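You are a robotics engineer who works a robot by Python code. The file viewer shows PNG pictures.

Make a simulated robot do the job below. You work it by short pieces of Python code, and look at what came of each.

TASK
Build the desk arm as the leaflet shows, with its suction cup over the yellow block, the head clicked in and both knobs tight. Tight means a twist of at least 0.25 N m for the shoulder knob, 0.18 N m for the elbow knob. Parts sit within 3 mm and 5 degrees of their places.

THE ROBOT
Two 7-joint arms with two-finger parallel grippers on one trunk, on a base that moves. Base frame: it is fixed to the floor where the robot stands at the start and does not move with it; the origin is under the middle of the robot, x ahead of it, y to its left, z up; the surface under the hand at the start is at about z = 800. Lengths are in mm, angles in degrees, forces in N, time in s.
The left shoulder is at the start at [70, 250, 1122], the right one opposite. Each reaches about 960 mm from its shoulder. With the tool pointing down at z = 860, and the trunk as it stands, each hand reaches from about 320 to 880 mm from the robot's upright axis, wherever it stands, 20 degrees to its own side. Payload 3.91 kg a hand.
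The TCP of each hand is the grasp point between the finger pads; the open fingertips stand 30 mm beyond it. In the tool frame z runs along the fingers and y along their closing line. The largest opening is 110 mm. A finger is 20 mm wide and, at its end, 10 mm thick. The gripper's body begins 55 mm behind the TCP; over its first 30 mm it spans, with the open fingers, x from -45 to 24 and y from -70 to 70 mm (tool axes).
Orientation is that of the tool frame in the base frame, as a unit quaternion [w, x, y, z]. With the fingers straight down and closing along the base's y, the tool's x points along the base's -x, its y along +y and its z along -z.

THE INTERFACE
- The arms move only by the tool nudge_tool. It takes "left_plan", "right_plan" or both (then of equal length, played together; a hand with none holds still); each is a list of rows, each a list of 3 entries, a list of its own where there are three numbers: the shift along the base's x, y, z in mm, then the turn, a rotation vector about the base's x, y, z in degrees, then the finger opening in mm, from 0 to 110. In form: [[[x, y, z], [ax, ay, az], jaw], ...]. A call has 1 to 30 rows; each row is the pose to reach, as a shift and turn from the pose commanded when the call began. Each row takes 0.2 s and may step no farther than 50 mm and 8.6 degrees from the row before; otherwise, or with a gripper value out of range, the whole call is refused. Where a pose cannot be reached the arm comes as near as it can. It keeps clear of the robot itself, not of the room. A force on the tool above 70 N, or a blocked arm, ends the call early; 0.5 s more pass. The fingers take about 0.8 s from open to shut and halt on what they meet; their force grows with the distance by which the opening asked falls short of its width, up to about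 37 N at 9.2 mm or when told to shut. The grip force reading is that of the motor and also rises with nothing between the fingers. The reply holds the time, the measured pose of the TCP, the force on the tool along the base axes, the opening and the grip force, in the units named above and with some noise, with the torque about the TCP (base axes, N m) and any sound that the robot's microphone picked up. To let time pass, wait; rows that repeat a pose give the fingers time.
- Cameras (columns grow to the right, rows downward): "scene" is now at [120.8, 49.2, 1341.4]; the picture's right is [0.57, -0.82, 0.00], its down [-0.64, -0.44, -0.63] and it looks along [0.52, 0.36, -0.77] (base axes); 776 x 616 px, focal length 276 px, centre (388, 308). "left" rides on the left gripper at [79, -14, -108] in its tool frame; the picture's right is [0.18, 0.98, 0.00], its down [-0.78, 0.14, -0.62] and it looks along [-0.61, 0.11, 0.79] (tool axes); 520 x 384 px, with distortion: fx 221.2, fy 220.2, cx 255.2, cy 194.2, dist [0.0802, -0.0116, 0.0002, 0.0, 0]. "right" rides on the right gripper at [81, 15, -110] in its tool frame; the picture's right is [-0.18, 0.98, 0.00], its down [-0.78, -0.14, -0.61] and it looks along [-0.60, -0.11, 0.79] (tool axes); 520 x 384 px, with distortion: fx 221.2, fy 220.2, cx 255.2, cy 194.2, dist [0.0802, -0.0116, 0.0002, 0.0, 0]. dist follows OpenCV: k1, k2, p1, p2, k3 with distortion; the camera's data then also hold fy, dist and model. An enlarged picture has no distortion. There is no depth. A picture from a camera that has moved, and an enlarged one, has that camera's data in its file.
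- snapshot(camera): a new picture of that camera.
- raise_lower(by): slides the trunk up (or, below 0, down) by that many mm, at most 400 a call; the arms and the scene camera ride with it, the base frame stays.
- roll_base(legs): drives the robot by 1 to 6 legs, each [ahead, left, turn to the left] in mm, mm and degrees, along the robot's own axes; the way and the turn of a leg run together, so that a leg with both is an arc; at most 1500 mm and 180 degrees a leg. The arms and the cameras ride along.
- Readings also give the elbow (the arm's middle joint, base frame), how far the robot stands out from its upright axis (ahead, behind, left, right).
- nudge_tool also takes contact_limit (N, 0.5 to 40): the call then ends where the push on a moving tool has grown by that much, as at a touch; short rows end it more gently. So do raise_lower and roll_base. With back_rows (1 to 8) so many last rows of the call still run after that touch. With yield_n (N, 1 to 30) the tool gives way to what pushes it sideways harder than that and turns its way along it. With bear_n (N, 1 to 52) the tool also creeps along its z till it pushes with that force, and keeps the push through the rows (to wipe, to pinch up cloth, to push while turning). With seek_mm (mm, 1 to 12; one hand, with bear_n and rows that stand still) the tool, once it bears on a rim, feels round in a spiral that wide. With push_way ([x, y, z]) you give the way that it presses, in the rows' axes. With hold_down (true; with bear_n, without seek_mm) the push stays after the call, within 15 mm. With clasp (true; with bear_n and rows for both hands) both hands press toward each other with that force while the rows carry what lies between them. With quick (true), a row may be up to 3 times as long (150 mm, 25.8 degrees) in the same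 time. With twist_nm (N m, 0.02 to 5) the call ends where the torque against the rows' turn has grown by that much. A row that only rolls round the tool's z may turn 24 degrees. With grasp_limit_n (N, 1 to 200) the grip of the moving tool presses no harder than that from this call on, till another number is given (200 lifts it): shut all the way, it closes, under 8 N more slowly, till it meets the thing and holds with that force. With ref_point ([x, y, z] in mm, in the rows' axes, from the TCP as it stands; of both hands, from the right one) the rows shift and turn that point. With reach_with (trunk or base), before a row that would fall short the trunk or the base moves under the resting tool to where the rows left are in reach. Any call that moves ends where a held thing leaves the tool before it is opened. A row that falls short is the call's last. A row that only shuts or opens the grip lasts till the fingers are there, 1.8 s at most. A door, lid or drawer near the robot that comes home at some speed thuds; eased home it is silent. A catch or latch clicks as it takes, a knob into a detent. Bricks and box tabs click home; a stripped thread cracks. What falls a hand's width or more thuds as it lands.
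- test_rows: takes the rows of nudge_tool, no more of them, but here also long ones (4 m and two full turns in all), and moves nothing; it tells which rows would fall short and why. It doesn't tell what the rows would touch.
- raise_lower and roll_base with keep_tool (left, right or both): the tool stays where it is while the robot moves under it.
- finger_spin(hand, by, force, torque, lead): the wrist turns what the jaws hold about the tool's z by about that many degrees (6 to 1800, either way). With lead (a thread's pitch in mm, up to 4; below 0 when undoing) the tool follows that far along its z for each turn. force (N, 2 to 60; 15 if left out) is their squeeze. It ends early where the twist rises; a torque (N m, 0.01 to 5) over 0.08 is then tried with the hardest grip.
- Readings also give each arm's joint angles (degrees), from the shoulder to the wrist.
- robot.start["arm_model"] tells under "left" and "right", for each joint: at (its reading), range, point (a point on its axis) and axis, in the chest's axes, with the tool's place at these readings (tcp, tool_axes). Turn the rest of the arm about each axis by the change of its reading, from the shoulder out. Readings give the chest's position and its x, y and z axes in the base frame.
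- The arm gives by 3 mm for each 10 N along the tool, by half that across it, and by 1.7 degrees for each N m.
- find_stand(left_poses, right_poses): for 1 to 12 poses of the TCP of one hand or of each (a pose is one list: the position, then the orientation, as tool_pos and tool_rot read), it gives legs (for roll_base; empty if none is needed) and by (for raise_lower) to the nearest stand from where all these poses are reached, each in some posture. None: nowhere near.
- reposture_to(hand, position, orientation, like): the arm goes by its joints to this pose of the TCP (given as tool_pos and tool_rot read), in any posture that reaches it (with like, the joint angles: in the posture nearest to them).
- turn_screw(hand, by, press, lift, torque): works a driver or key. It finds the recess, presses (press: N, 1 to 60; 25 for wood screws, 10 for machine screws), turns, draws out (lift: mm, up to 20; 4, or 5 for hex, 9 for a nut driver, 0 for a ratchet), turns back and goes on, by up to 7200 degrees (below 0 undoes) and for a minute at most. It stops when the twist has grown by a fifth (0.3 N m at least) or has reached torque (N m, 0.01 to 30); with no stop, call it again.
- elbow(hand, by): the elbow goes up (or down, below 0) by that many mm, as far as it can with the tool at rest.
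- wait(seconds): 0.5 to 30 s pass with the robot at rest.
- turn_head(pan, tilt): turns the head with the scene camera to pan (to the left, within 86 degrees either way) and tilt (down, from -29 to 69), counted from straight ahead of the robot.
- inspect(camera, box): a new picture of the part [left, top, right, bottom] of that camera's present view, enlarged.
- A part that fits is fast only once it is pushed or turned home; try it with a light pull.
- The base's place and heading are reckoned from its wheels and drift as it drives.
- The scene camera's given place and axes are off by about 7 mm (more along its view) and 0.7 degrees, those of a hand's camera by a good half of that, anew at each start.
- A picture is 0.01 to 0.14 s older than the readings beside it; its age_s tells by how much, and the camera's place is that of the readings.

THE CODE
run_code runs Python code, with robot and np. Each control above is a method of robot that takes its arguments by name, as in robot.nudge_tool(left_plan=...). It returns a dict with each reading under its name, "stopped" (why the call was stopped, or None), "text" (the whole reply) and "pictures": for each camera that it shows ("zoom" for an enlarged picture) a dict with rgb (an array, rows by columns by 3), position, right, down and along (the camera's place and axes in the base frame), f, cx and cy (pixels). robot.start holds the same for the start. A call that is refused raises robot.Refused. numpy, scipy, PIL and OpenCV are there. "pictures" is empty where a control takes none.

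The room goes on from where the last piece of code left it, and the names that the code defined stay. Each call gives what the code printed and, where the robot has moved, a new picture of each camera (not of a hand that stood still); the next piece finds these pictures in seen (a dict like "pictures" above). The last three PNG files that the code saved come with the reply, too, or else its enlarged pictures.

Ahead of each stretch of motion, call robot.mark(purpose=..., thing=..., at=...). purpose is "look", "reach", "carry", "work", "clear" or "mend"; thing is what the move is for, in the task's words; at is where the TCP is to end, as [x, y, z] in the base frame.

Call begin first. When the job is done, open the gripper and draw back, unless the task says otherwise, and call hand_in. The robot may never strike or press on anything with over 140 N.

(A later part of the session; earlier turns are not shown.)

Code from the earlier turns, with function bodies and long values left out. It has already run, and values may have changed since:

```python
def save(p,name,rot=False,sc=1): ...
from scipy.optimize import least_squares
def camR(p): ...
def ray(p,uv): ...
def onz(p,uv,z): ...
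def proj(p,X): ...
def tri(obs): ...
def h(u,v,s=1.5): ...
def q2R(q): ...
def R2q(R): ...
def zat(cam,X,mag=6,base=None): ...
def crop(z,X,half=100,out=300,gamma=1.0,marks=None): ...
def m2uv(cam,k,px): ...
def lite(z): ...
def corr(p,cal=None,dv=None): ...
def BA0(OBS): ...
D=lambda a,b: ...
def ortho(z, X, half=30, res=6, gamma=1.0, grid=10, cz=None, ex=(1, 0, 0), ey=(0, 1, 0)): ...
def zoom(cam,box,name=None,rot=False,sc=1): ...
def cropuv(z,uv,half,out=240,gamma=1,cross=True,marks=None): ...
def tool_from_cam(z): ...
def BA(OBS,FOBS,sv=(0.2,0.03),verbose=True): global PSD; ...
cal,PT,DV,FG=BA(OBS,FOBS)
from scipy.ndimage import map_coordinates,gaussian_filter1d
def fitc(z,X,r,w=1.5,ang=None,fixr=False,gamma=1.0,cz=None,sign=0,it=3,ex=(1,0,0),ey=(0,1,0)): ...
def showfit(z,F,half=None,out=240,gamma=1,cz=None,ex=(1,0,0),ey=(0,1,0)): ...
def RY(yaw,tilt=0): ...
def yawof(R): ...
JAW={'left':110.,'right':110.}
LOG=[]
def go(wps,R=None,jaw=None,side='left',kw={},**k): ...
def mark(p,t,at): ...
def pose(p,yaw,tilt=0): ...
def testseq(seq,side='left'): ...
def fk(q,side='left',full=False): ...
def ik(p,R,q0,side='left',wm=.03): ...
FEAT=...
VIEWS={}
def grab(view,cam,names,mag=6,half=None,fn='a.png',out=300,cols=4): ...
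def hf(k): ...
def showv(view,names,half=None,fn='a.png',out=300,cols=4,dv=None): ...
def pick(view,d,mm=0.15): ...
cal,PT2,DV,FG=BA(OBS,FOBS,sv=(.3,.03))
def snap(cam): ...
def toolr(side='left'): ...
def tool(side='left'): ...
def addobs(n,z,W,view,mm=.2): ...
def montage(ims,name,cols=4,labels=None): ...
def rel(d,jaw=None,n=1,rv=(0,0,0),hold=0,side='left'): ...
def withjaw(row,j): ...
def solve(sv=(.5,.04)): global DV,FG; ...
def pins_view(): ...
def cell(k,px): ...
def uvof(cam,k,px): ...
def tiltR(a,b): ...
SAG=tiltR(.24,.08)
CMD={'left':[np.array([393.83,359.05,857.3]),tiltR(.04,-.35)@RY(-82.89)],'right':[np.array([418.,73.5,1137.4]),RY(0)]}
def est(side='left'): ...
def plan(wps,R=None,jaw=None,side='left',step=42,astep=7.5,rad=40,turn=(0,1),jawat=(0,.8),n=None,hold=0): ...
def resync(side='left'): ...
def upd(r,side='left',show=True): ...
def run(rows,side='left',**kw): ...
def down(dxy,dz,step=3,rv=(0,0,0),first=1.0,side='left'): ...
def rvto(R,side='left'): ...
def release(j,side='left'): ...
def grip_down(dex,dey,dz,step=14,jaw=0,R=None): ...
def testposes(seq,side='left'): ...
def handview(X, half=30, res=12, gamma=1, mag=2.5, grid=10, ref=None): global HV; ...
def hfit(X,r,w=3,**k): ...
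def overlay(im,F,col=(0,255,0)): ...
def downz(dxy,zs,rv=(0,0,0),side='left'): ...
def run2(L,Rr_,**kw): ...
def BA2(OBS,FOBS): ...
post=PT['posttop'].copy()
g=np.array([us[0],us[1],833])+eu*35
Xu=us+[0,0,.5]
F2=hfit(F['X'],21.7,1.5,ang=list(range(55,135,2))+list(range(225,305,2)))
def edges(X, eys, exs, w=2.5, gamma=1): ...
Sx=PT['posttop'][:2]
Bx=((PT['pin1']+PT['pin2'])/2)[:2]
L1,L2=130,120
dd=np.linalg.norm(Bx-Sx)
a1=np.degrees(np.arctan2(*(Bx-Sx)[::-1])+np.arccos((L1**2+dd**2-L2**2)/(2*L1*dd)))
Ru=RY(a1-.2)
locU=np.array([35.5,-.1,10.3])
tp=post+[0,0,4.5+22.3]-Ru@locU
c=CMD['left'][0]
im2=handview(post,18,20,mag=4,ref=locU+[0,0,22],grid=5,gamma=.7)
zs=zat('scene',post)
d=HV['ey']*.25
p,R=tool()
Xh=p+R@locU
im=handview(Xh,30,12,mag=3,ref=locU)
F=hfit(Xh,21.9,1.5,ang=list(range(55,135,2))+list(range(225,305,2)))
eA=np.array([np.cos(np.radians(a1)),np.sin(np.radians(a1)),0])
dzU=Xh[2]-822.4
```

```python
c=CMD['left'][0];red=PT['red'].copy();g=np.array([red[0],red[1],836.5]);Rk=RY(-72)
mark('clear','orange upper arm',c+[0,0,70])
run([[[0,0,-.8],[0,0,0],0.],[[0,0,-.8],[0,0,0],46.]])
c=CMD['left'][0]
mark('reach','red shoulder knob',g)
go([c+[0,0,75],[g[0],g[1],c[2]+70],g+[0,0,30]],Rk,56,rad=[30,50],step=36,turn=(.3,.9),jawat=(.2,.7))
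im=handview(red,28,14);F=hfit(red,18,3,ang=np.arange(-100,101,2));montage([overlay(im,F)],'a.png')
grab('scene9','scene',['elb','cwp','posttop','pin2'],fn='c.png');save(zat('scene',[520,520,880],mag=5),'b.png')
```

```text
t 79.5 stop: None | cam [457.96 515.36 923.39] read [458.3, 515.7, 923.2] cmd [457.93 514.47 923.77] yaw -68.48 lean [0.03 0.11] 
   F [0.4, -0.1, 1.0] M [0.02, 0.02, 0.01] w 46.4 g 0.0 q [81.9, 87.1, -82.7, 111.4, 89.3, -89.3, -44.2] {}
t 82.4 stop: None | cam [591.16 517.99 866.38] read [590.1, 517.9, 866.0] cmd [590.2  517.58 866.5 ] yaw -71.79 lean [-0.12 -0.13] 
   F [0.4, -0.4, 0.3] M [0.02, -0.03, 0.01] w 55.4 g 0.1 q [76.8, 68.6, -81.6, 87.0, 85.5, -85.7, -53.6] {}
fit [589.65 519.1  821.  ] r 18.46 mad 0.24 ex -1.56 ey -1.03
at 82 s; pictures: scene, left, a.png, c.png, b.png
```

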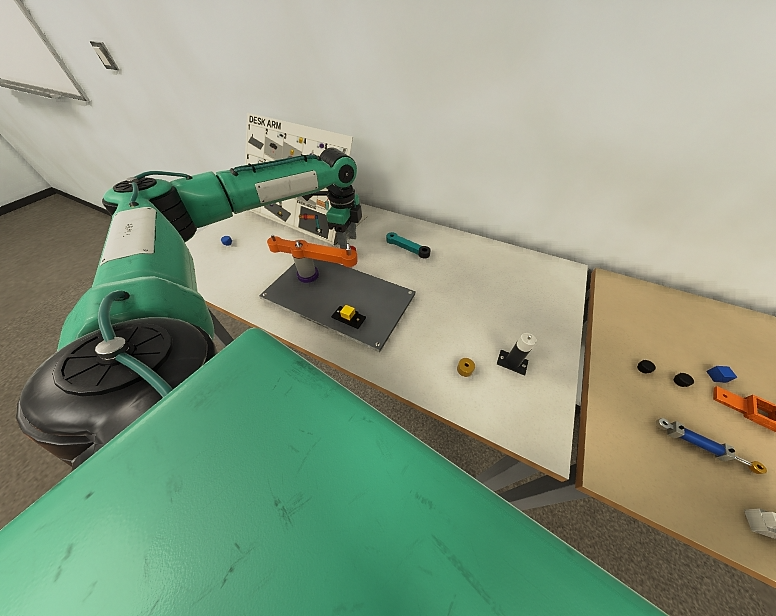

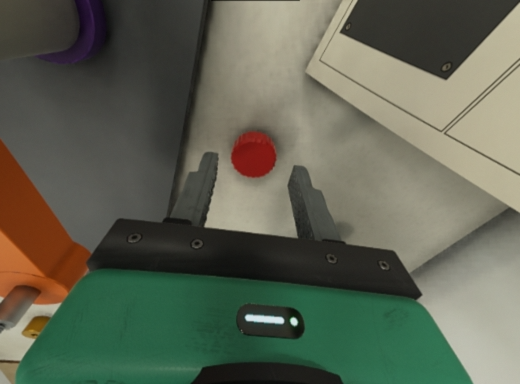

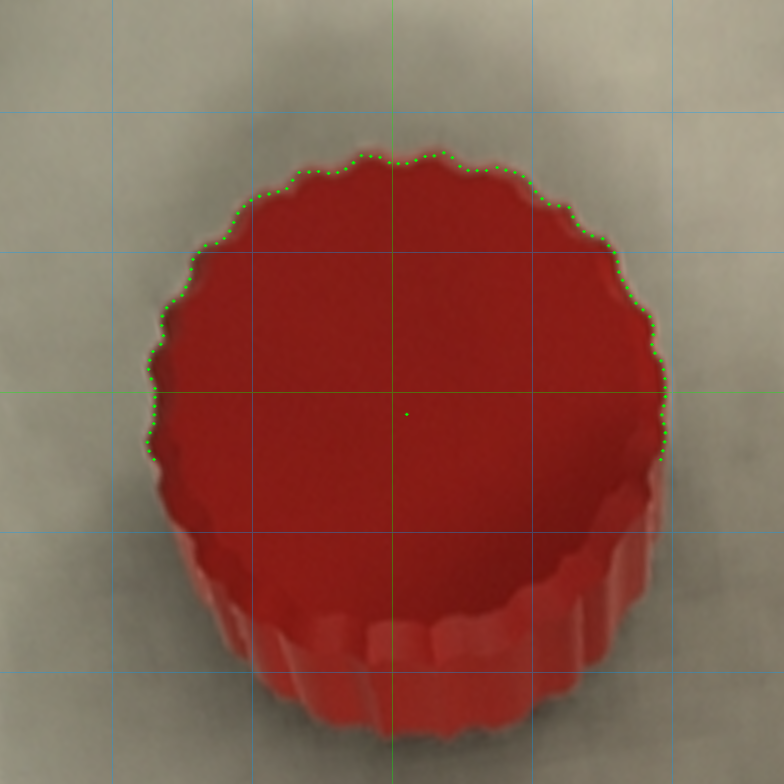

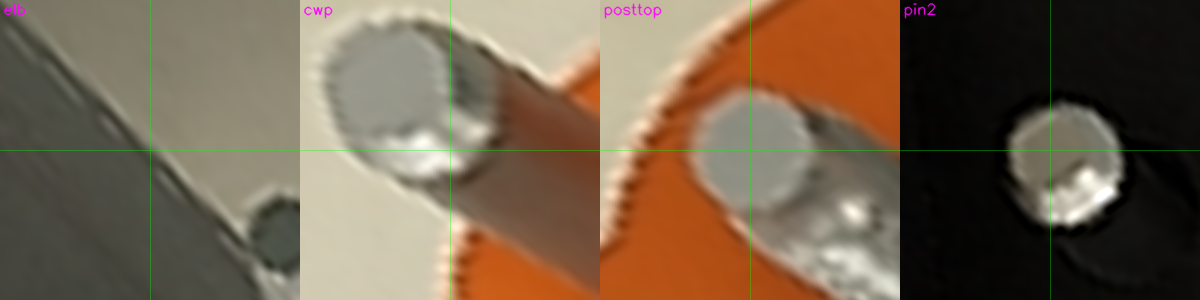

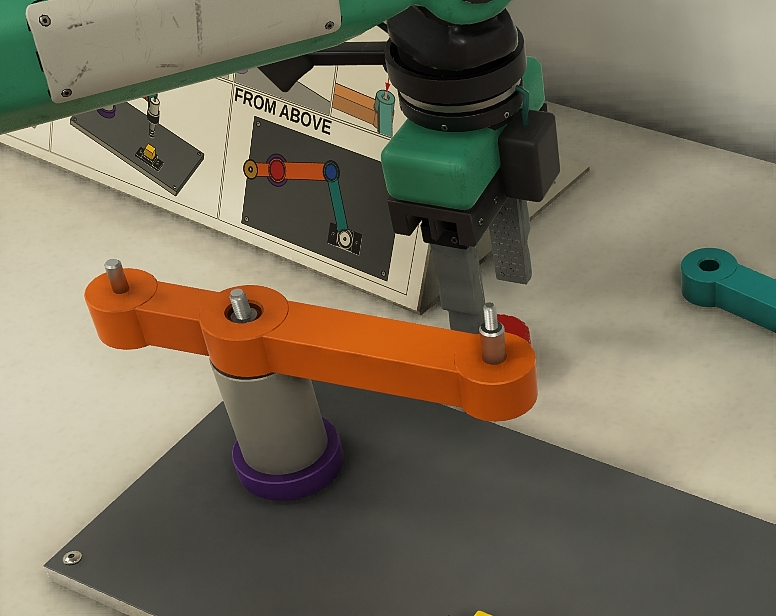

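```python
grip_down(-.2,-.85,29.7)
im=handview(red,28,14);F=hfit(red-[0,0,2],18.6,2,ang=np.arange(-65,66,1.5),fixr=True);montage([overlay(im,F)],'a.png')
p,R=tool();locK=R.T@(F['X']-p);print(locK);ZK0=HV['z'];save(ZK0,'b.png',rot=True,sc=2)
```

```text
t 84.4 stop: None | cam [590.49 517.42 837.06] read [591.0, 515.9, 837.5] cmd [589.33 517.51 836.8 ] yaw -71.90 lean [-0.24 -0.18] 
   F [-0.1, 0.3, 1.0] M [0.02, 0.01, 0.02] w 36.2 g 37.0 q [74.5, 67.9, -83.0, 86.0, 84.9, -82.2, -53.8] {'left_mean force': [0.07, 0.02, 0.25], 'right_mean force': [0.05, 0.17, 0.02]}
fit [590.62 517.18 819.  ] r 18.60 mad 0.20 ex 0.23 ey 0.17
[-0.24  0.14 18.07]
at 84 s; pictures: scene, left, a.png, b.png
```

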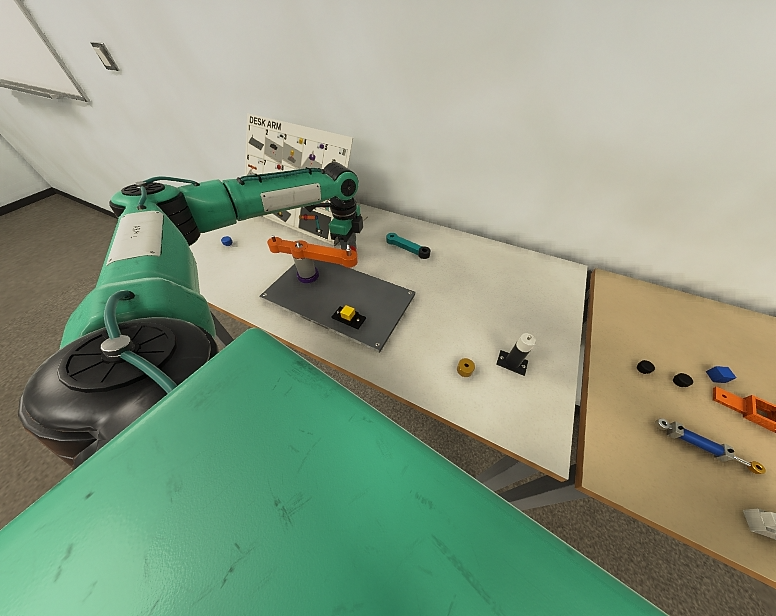

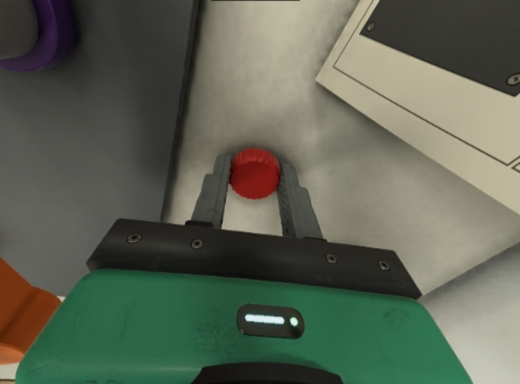

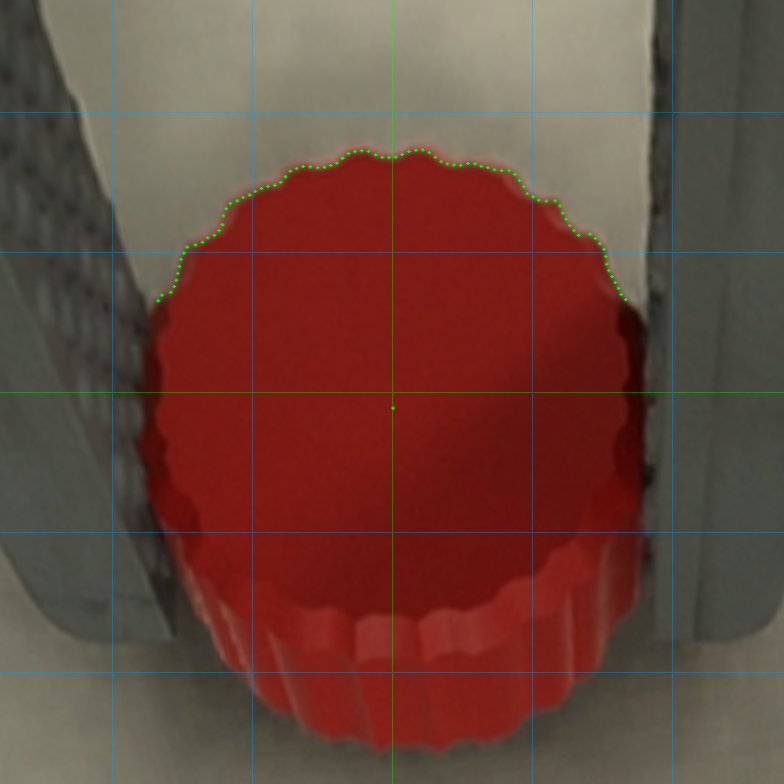

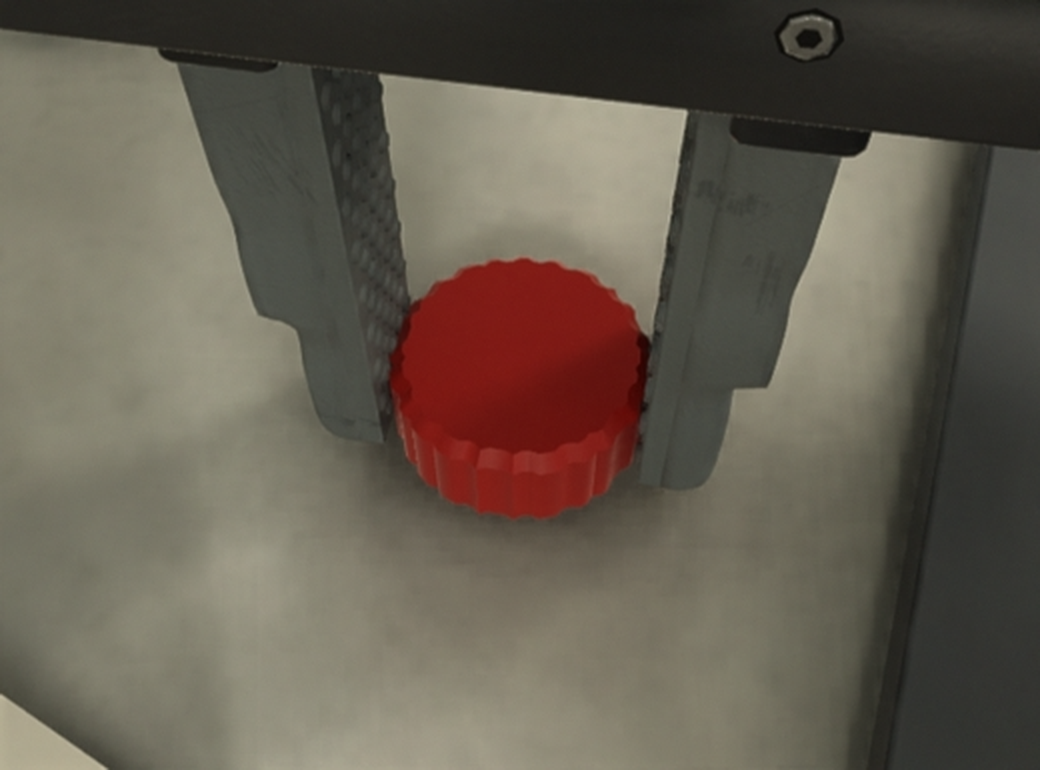

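```python
c=CMD['left'][0];Rk2=RY(40);locK=np.array([-.35,.1,37.]);tp=post+[0,0,5.5]-Rk2@locK
mark('carry','red shoulder knob onto the stud',tp-[0,0,12])
go([[c[0],c[1],1005],[tp[0],tp[1],1000],tp],Rk2,rad=[50,25],turn=(.3,.95),astep=8.4)
p,R=tool()
im=handview(np.array([*Sx,914.]),40,10,mag=3,ref=locK);F=hfit(np.array([*Sx,914.]),21.7,2.5,ang=np.arange(125,215,2),fixr=True);montage([overlay(im,F)],'a.png')
zs=zat('scene',post);save(zs,'b.png')
grab('left10','left',['s_nl','s_fl','s_fr','pin1','pin2','s_nr'],mag=5,fn='c.png',cols=3)
```

```text
t 89.7 stop: None | cam [446.36 546.87 968.46] read [447.0, 546.8, 969.9] cmd [445.23 546.89 970.1 ] yaw 39.95 lean [ 0.31 -0.2 ] 
   F [0.4, -0.2, 0.6] M [0.01, 0.0, 0.0] w 36.2 g 36.4 q [80.9, 90.3, -75.1, 109.6, 92.0, -95.0, 59.3] {}
fit [447.1  547.43 914.  ] r 21.70 mad 0.04 ex 0.51 ey 0.08
at 90 s; pictures: scene, left, a.png, b.png, c.png
```

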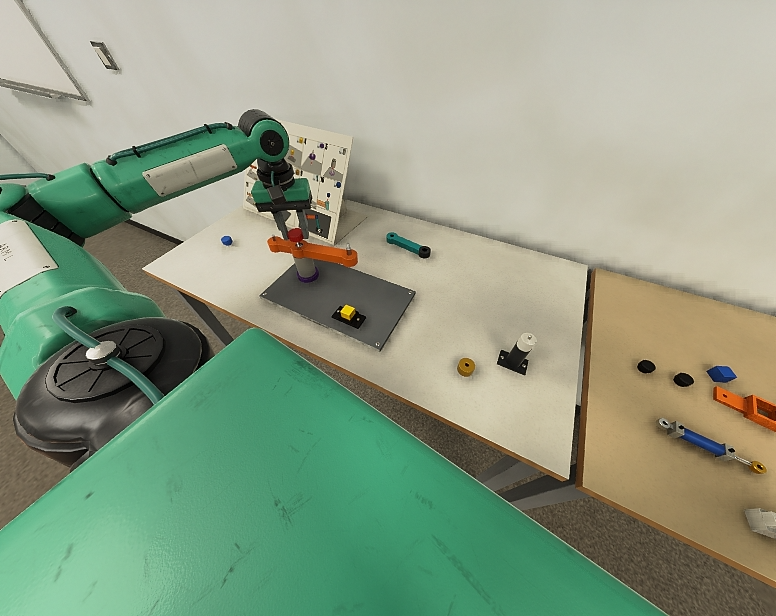

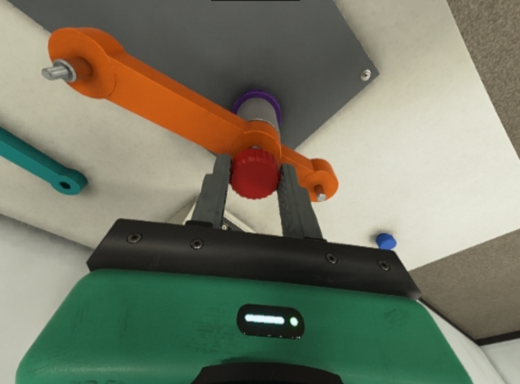

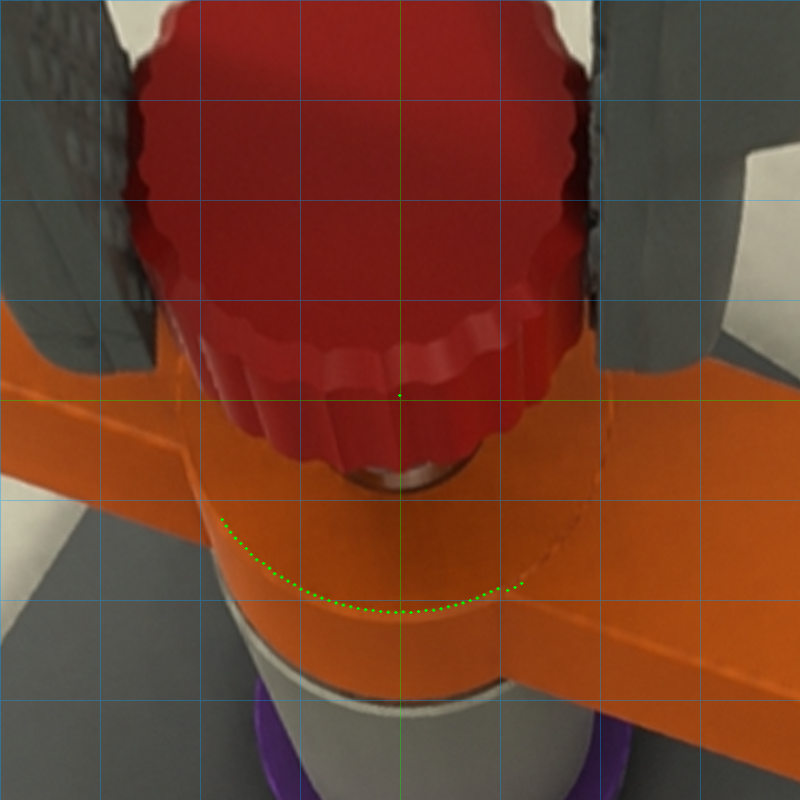

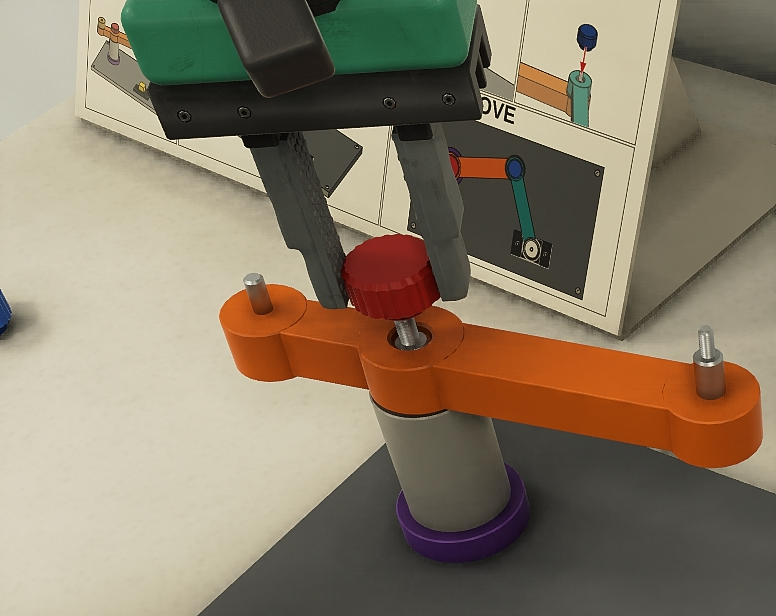

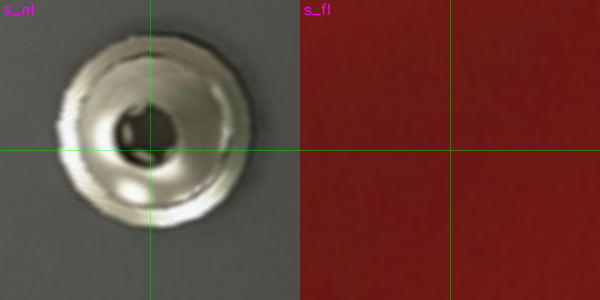

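```python
pick('left10',dict(s_nl=(146,135)))
im=handview(np.array([*Sx,825.8]),40,8,mag=4,ref=locK);F=hfit(np.array([*Sx,825.8]),28.6,1.5,ang=np.arange(105,260,2),fixr=True);im=overlay(im,F)
im2=handview(np.array([*Sx,911]),16,20,mag=6,ref=locK,grid=4)
Xk=p+R@[-.35,.1,18];im3=ortho(zs,[*Sx,Xk[2]],25,12.8,ex=(np.cos(1),np.sin(1),0),ey=(-np.sin(1),np.cos(1),0))
F3=fitc(zs,[*Sx,Xk[2]],18.6,2,ang=np.arange(57-70,57+70,2),fixr=True);print(F3['X'],Sx)
montage([im,im2,im3],'a.png',3)
```

```text
fit [445.48 547.38 825.8 ] r 28.60 mad 0.05 ex -0.76 ey 1.09
[447.94 548.68 950.46] [445.43 547.19]
at 90 s; pictures: a.png
```

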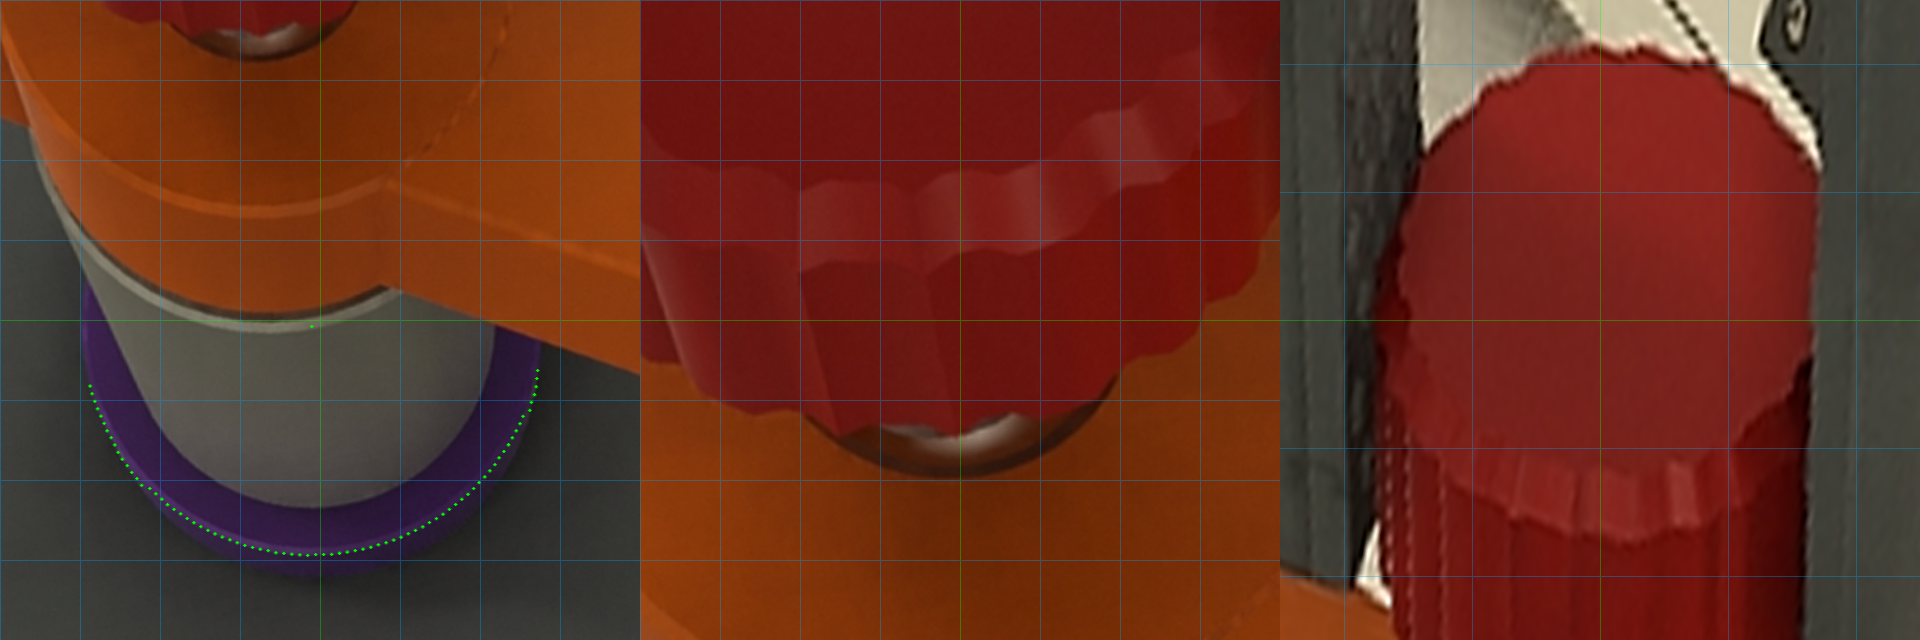

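```python
d=HV['ex']*-.3+HV['ey']*.7
r=run(downz(d,[1,3]+list(np.arange(4.5,21,1.5)),rv=rvto(Rk2)),contact_limit=4)
p,R=tool();Xk=p+R@[-.35,.1,18]
im=handview(np.array([*Sx,825.8]),40,8,mag=4,ref=locK);F=hfit(np.array([*Sx,825.8]),28.6,1.5,ang=np.arange(105,260,2),fixr=True);im=overlay(im,F)
im2=handview(Xk+[0,0,2],28,11.4);F=hfit(Xk,18.6,2,ang=np.arange(-65,66,1.5),fixr=True);im2=overlay(im2,F)
zs=zat('scene',post);save(zs,'b.png');F3=fitc(zs,[*Sx,Xk[2]],18.6,3,ang=np.arange(57-70,57+70,2),fixr=True);print(F3['X'],Sx)
montage([im,im2],'a.png')
```

```text
t 92.5 stop: stopped in row 12 (left hand): the force on the tool changed by as much as was asked; the commanded pose now lies on the row's line, as far along as the tool got | cam [446.45 546.61 955.63] read [446.1, 547.1, 957.9] cmd [444.55 547.23 950.6 ] yaw 39.78 lean [ 0.21 -0.05] 
   F [-0.7, -0.4, 0.8] M [-0.07, -0.09, 0.05] w 36.2 g 36.7 q [79.6, 90.4, -75.7, 109.8, 91.3, -93.4, 59.2] {'stopped in row 12 (left hand)': "the force on the tool changed by as much as was asked; the commanded pose now lies on the row's line, as far along as the tool got"}
fit [446.54 546.5  825.8 ] r 28.60 mad 0.03 ex -0.43 ey -0.14
fit [446.56 546.89 937.63] r 18.60 mad 0.20 ex 0.21 ey 0.21
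[447.13 549.16 937.63] [445.43 547.19]
at 93 s; pictures: scene, left, b.png, a.png
```

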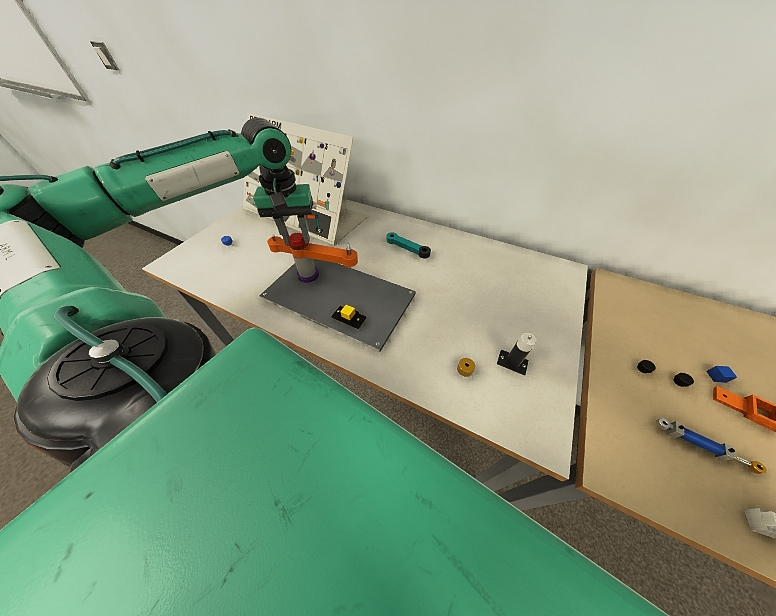

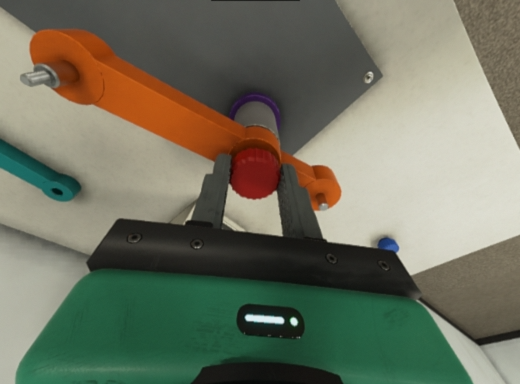

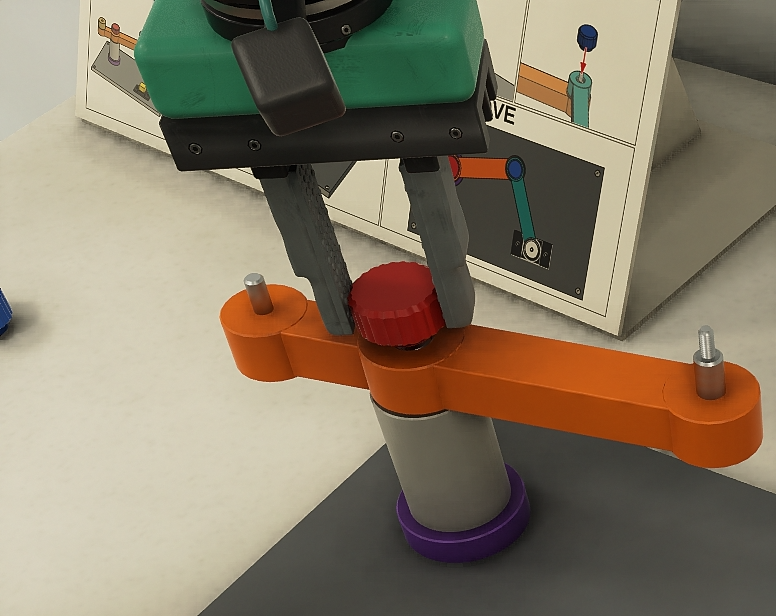

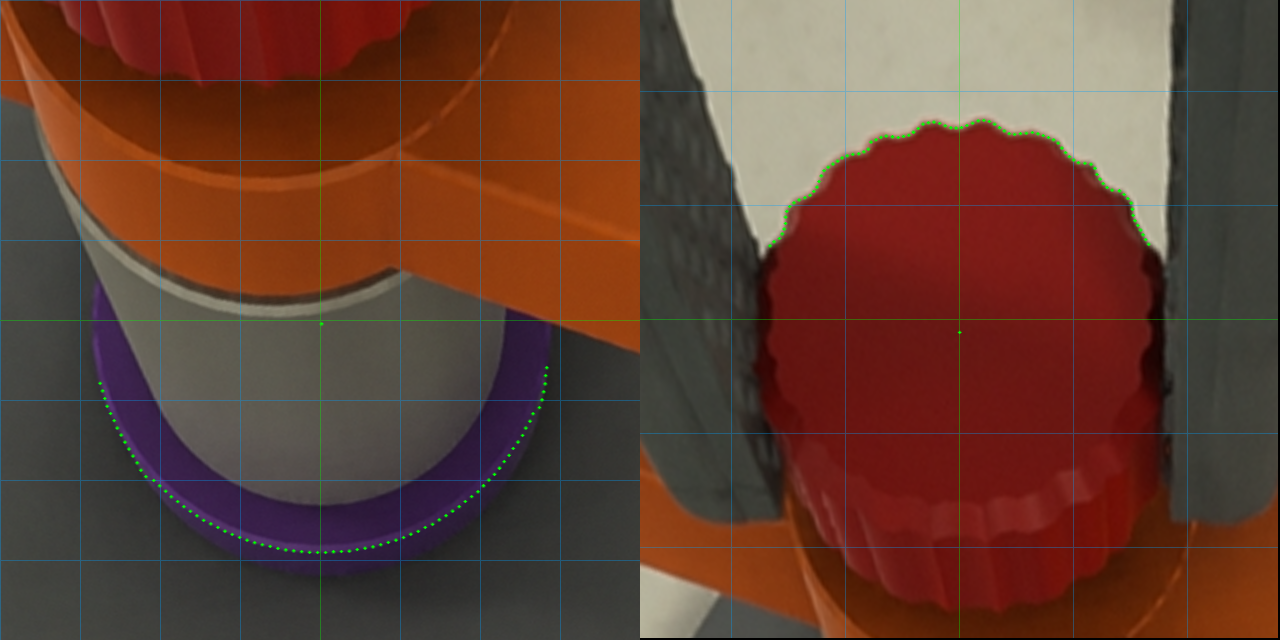

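```python
AX=SAG@np.array([0,0,-1.])
def roll(angles,jaw=None,dz=0):
    return [[[0,0,float(-dz*a/angles[-1])],[float(x) for x in AX*a],JAW['left'] if jaw is None else float(jaw)] for a in angles]
def knobz(XY,z0,r=18.6,span=60):
    # height of a knob's rim from the scene picture, given its axis
    zs=zat('scene',[*XY,z0]);o=corr(zs)['position'];az=np.degrees(np.arctan2(XY[1]-o[1],XY[0]-o[0]))
    F=fitc(zs,[*XY,z0],r,3,ang=np.arange(az-span,az+span,2),fixr=True);u=np.array([np.cos(np.radians(az)),np.sin(np.radians(az))])
    d=F['X'][:2]-XY;hd=np.linalg.norm(XY-o[:2]);z=o[2]+(z0-o[2])*hd/(hd+d@u)
    print('knob rim z %.2f side %.2f mad %.2f'%(z,d@[-u[1],u[0]],F['mad']));return zs,F
knobz(Sx,939.3)
mark('work','red shoulder knob',[*Sx,951])
r=run(roll([8,22,40,58,76,94,112,130,148,164,175,180]),bear_n=4,twist_nm=.15);print(r['text'])
zs,F=knobz(Sx,938.3);save(zs,'b.png');montage([showfit(zs,F,25,500)],'a.png')
```

```text
knob rim z 939.36 side -0.04 mad 0.27
t 95.4 stop: None | cam [446.6  547.37 955.49] read [446.0, 547.3, 955.5] cmd [446.27 546.85 956.77] yaw -140.16 lean [0.36 0.17] 
   F [2.6, 1.6, 3.1] M [-0.02, -0.01, 0.05] w 36.1 g 37.1 q [71.9, 90.5, -68.1, 109.8, 91.1, -93.1, -120.9] {}
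time: 95.4
left_tool_pos: [446.0, 547.3, 955.5]
left_tool_rot: [0.0, 0.94, 0.34, 0.003]
left_contact_force: [2.6, 1.6, 3.1]
left_moment: [-0.02, -0.01, 0.05]
left_width: 36.1
left_grasp_force: 37.1
left_joint angles: [71.9, 90.5, -68.1, 109.8, 91.1, -93.1, -120.9]
left_elbow: [86.7, 649.1, 1125.6]
right_tool_pos: [398.8, -289.7, 1139.0]
right_tool_rot: [-0.001, 0.001, 1.0, -0.001]
right_contact_force: [-0.4, 0.7, -0.1]
right_moment: [0.0, 0.0, -0.01]
right_width: 110.0
right_grasp_force: 0.0
right_joint angles: [112.6, 64.5, -78.5, 125.6, 117.7, -109.3, 66.9]
right_elbow: [243.8, -607.9, 1197.0]
left joints allow a turn about the tool's z of: [50.0, -290.0]
trunk travel left (down, up): [-557.0, 383.0]
robot x, y, heading: [0.3, -0.4, 0.0]
stands out: [521.0, 290.0, 717.0, 676.0]
chest position: [3.2, 0.5, 1122.3]
chest axes: [[1.0, 0.0, -0.0026], [0.0, 1.0, -0.0006], [0.0026, 0.0006, 1.0]]
head pan, tilt: [34.8, 50.5]
knob rim z 938.72 side 0.17 mad 0.25
at 95 s; pictures: scene, left, b.png, a.png
```

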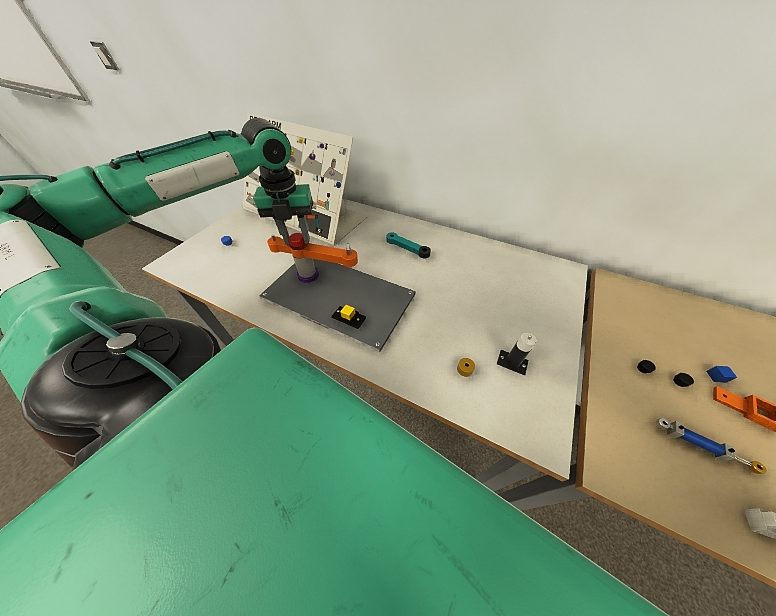

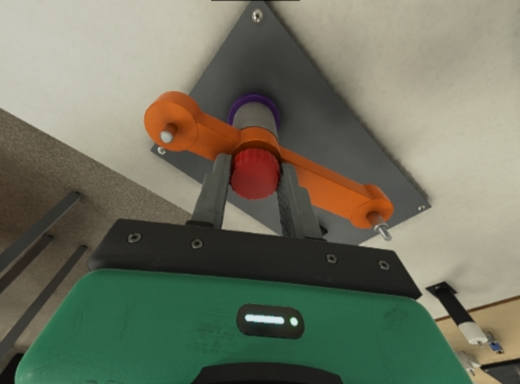

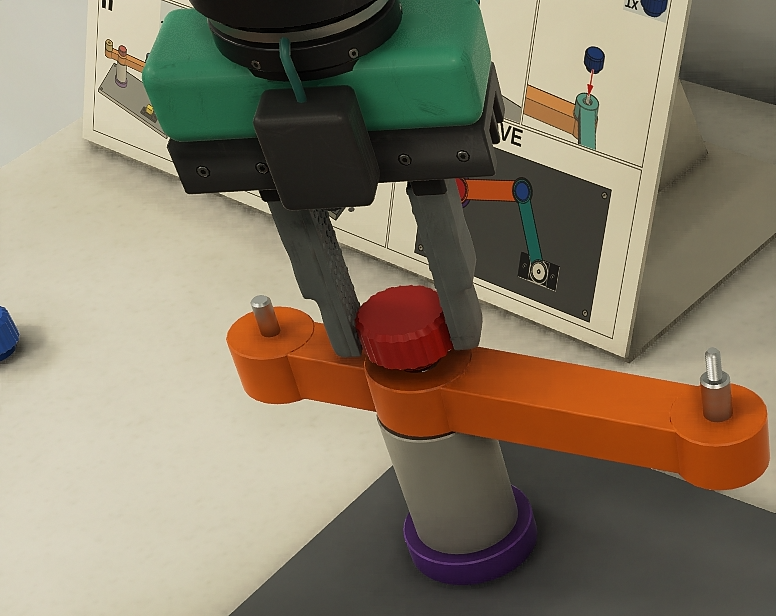

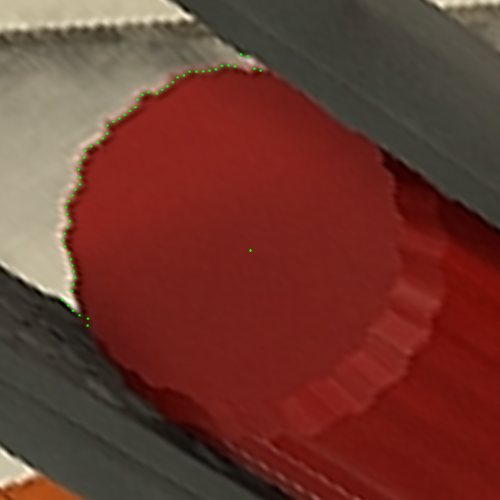

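```python
grab('left11','left',['elb','cwp','s_fl','s_nl','s_fr'],mag=5,half=12,fn='c.png',cols=5)
r=robot.finger_spin(hand='left',by=1080,lead=1.25);upd(r);resync();JAW['left']=r['left_width'];print(r['text'][-500:])
zs,F=knobz(Sx,935);save(zs,'b.png');montage([showfit(zs,F,25,500)],'a.png')
```

```text
t 144.7 stop: it turns too hard, or the strokes slip, at about 0.63 N m | cam [446.67 547.57 951.72] read [445.5, 546.9, 951.6] cmd [446.3  547.33 955.49] yaw 5.55 lean [0.37 0.05] 
   F [-0.6, -0.5, 0.0] M [0.0, 0.0, -0.02] w 56.0 g 0.0 q [31.1, 91.1, -28.5, 109.9, 91.5, -91.5, 24.8] {'left_mean force': [-0.3, -0.24, 0.13], 'right_mean force': [-0.01, 0.18, -0.18], 'fingers rolled': 934.0, 'strokes': 9}
ght_grasp_force: 0.1
right_joint angles: [112.6, 64.5, -78.5, 125.6, 117.6, -109.3, 66.9]
right_elbow: [243.8, -607.9, 1197.0]
trunk travel left (down, up): [-557.0, 383.0]
robot x, y, heading: [0.3, -0.4, 0.0]
stands out: [495.0, 290.0, 718.0, 676.0]
chest position: [3.1, 0.5, 1122.3]
chest axes: [[1.0, -0.0001, -0.0026], [0.0001, 1.0, -0.0006], [0.0026, 0.0006, 1.0]]
head pan, tilt: [34.8, 50.5]
fingers rolled: 934.0
strokes: 9
stopped: it turns too hard, or the strokes slip, at about 0.63 N m
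knob rim z 935.53 side -0.30 mad 0.27
at 145 s; pictures: scene, left, c.png, b.png, a.png
```

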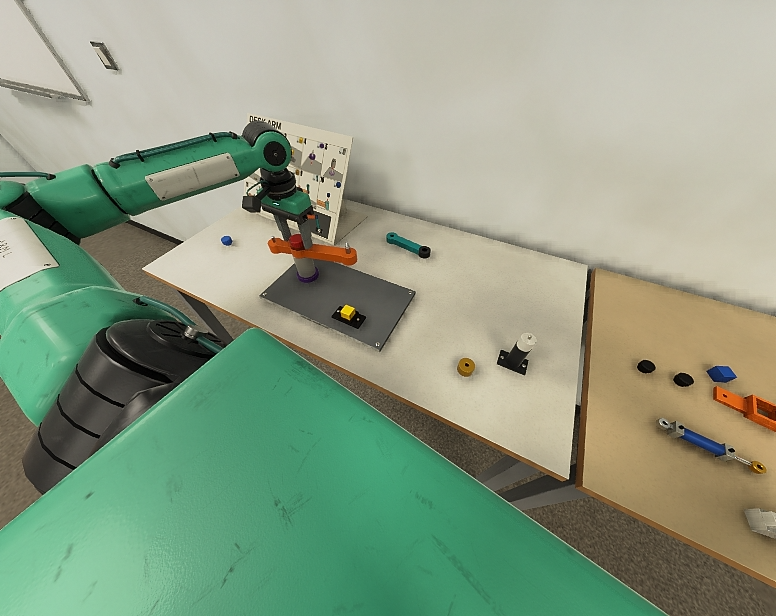

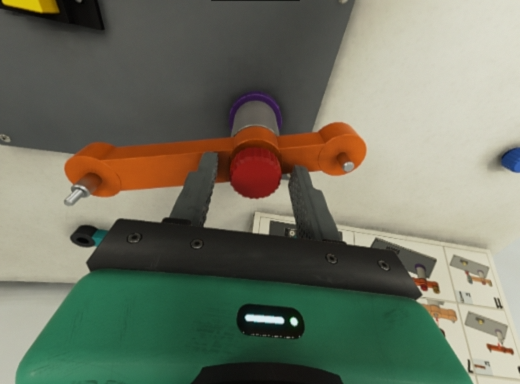

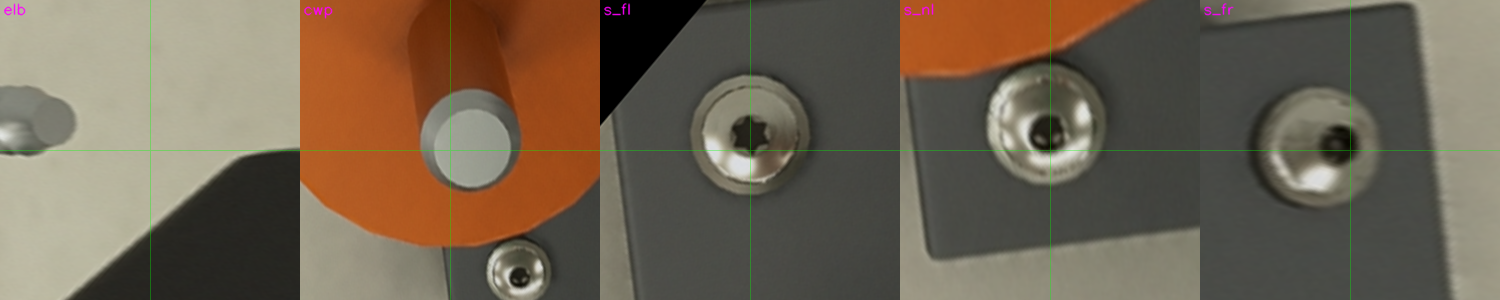

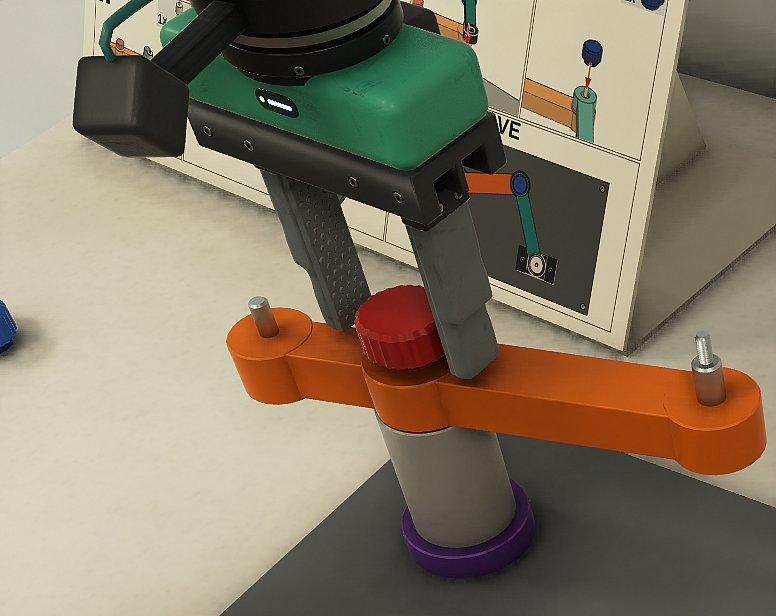

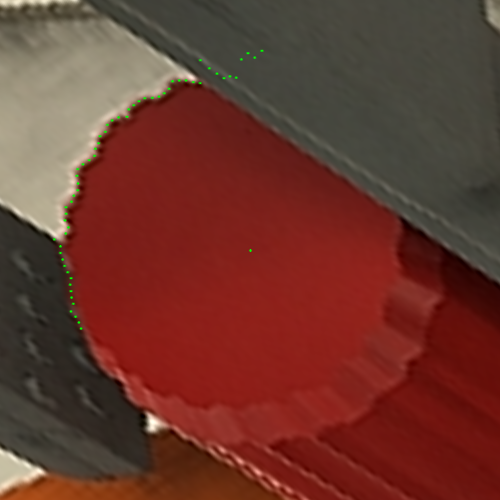

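```python
print(LOG[-1]['text'])
grab('left12','left',['elb','cwp','s_nr','s_fl','blue'],mag=5,half=None,fn='a.png',cols=5)
grab('scene12','scene',['elb','cwp','s_nl','pin2'],fn='b.png')
p,R=tool();save(zat('left',[*Sx,905],mag=3),'c.png',rot=True,sc=2)
```

```text
time: 144.7
left_tool_pos: [445.5, 546.9, 951.6]
left_tool_rot: [0.005, -0.048, 0.999, 0.0]
left_contact_force: [-0.6, -0.5, 0.0]
left_mean force: [-0.3, -0.24, 0.13]
left_moment: [0.0, 0.0, -0.02]
left_width: 56.0
left_grasp_force: 0.0
left_joint angles: [31.1, 91.1, -28.5, 109.9, 91.5, -91.5, 24.8]
left_elbow: [87.9, 647.3, 1130.8]
right_tool_pos: [398.9, -289.6, 1138.9]
right_tool_rot: [-0.001, 0.001, 1.0, -0.001]
right_contact_force: [0.2, 0.7, 0.0]
right_mean force: [-0.01, 0.18, -0.18]
right_moment: [0.04, -0.01, 0.0]
right_width: 110.0
right_grasp_force: 0.1
right_joint angles: [112.6, 64.5, -78.5, 125.6, 117.6, -109.3, 66.9]
right_elbow: [243.8, -607.9, 1197.0]
trunk travel left (down, up): [-557.0, 383.0]
robot x, y, heading: [0.3, -0.4, 0.0]
stands out: [495.0, 290.0, 718.0, 676.0]
chest position: [3.1, 0.5, 1122.3]
chest axes: [[1.0, -0.0001, -0.0026], [0.0001, 1.0, -0.0006], [0.0026, 0.0006, 1.0]]
head pan, tilt: [34.8, 50.5]
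fingers rolled: 934.0
strokes: 9
stopped: it turns too hard, or the strokes slip, at about 0.63 N m
at 145 s; pictures: a.png, b.png, c.png
```

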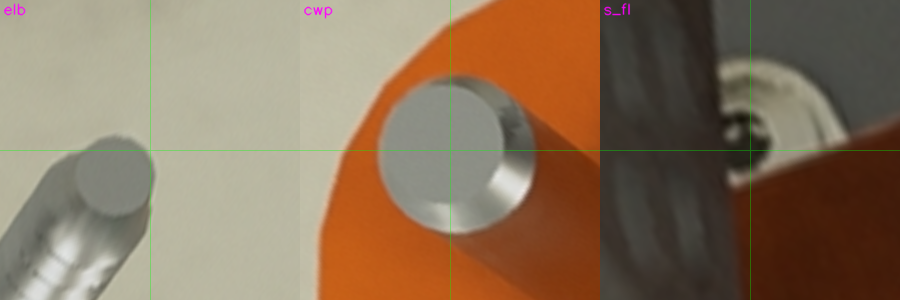

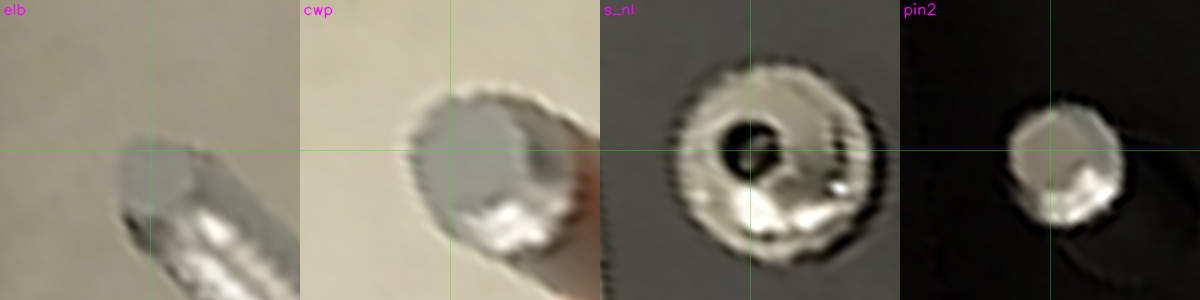

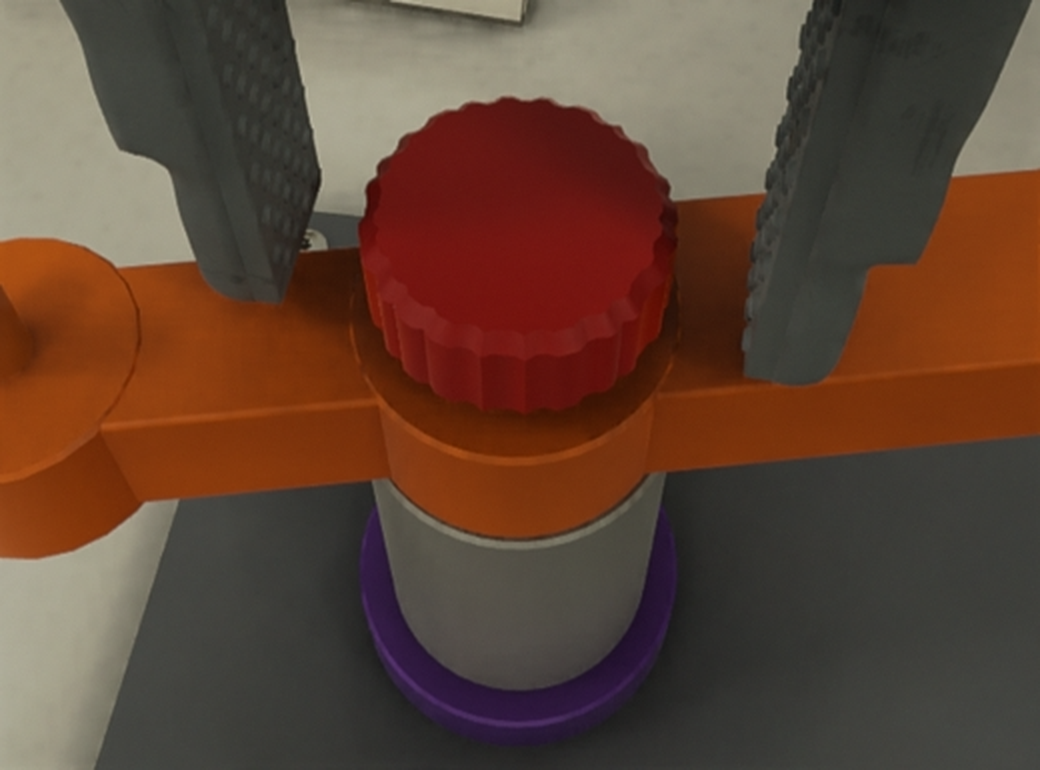

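```python
pick('left12',dict(elb=(114,176),cwp=(443,143),s_fl=(739,142,.3)))
pick('scene12',dict(elb=(156,177),cwp=(470,157),s_nl=(751,150),pin2=(1052,150)))
p,R=tool()
im=handview(np.array([*Sx,825.8]),40,8,mag=4,ref=locK);F=hfit(np.array([*Sx,825.8]),28.6,1.5,ang=np.arange(105,260,2),fixr=True);im=overlay(im,F)
im2=handview(np.array([*Sx,937.]),28,11.4);F=hfit(np.array([*Sx,935.]),18.6,2,ang=np.arange(-90,91,1.5));im2=overlay(im2,F);montage([im,im2],'b.png')
z=zoom('left',[0,105,80,165]);VIEWS['left12']['z']['s_nr']=z;showv('left12',['s_nr'])
solve((.9,.04))
for k in ['elb','cwp','posttop','pin1','pin2']:print(k,PT[k],PSD[k])
print(DV['left12'])
Bx=((PT['pin1']+PT['pin2'])/2)[:2];d=PT['elb']-PT['posttop'];print(np.linalg.norm(d[:2]),np.degrees(np.arctan2(d[1],d[0])),np.linalg.norm(PT['elb'][:2]-Bx))
```

```text
fit [445.88 547.4  825.8 ] r 28.60 mad 0.15 ex -1.40 ey -0.19
fit [445.28 547.64 935.  ] r 18.80 mad 0.22 ex -1.54 ey 0.21
rms obs 0.33856131804151507 fing 0.4262759651802125 fg [ 9.69  0.59 30.51]
scene [-0.48  3.8  -5.27  0.2  -0.33  0.45] +- [0.91 0.96 1.17 0.06 0.06 0.07]
left [  0.23  -3.52 -11.8   -0.01   0.     0.37] +- [0.26 0.54 0.78 0.06 0.05 0.07]
right [ 0.37 -2.79 -3.46 -0.11  0.19 -0.06] +- [0.31 0.58 0.88 0.08 0.07 0.07]
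worst [('red', 'left7', np.float64(1.9)), ('red', 'left5', np.float64(1.5)), ('s_fl', 'left5', np.float64(1.2)), ('nh2', 'scene3', np.float64(1.1)), ('ua_c', 'scene0', np.float64(1.1))]
elb [493.11 427.16 945.48] [0.58 0.49 1.04]
cwp [421.77 609.42 930.5 ] [0.64 0.89 1.25]
posttop [445.63 547.43 927.38] [0.4  0.37 0.92]
pin1 [390.49 387.46 823.26] [0.4  0.37 0.92]
pin2 [397.58 331.93 823.26] [0.42 0.37 0.92]
[-0.15 -0.26 -0.05 -0.    0.   -0.  ]
129.3009374809483 -68.45489238084478 119.86468092108099
at 145 s; pictures: b.png, a.png
```

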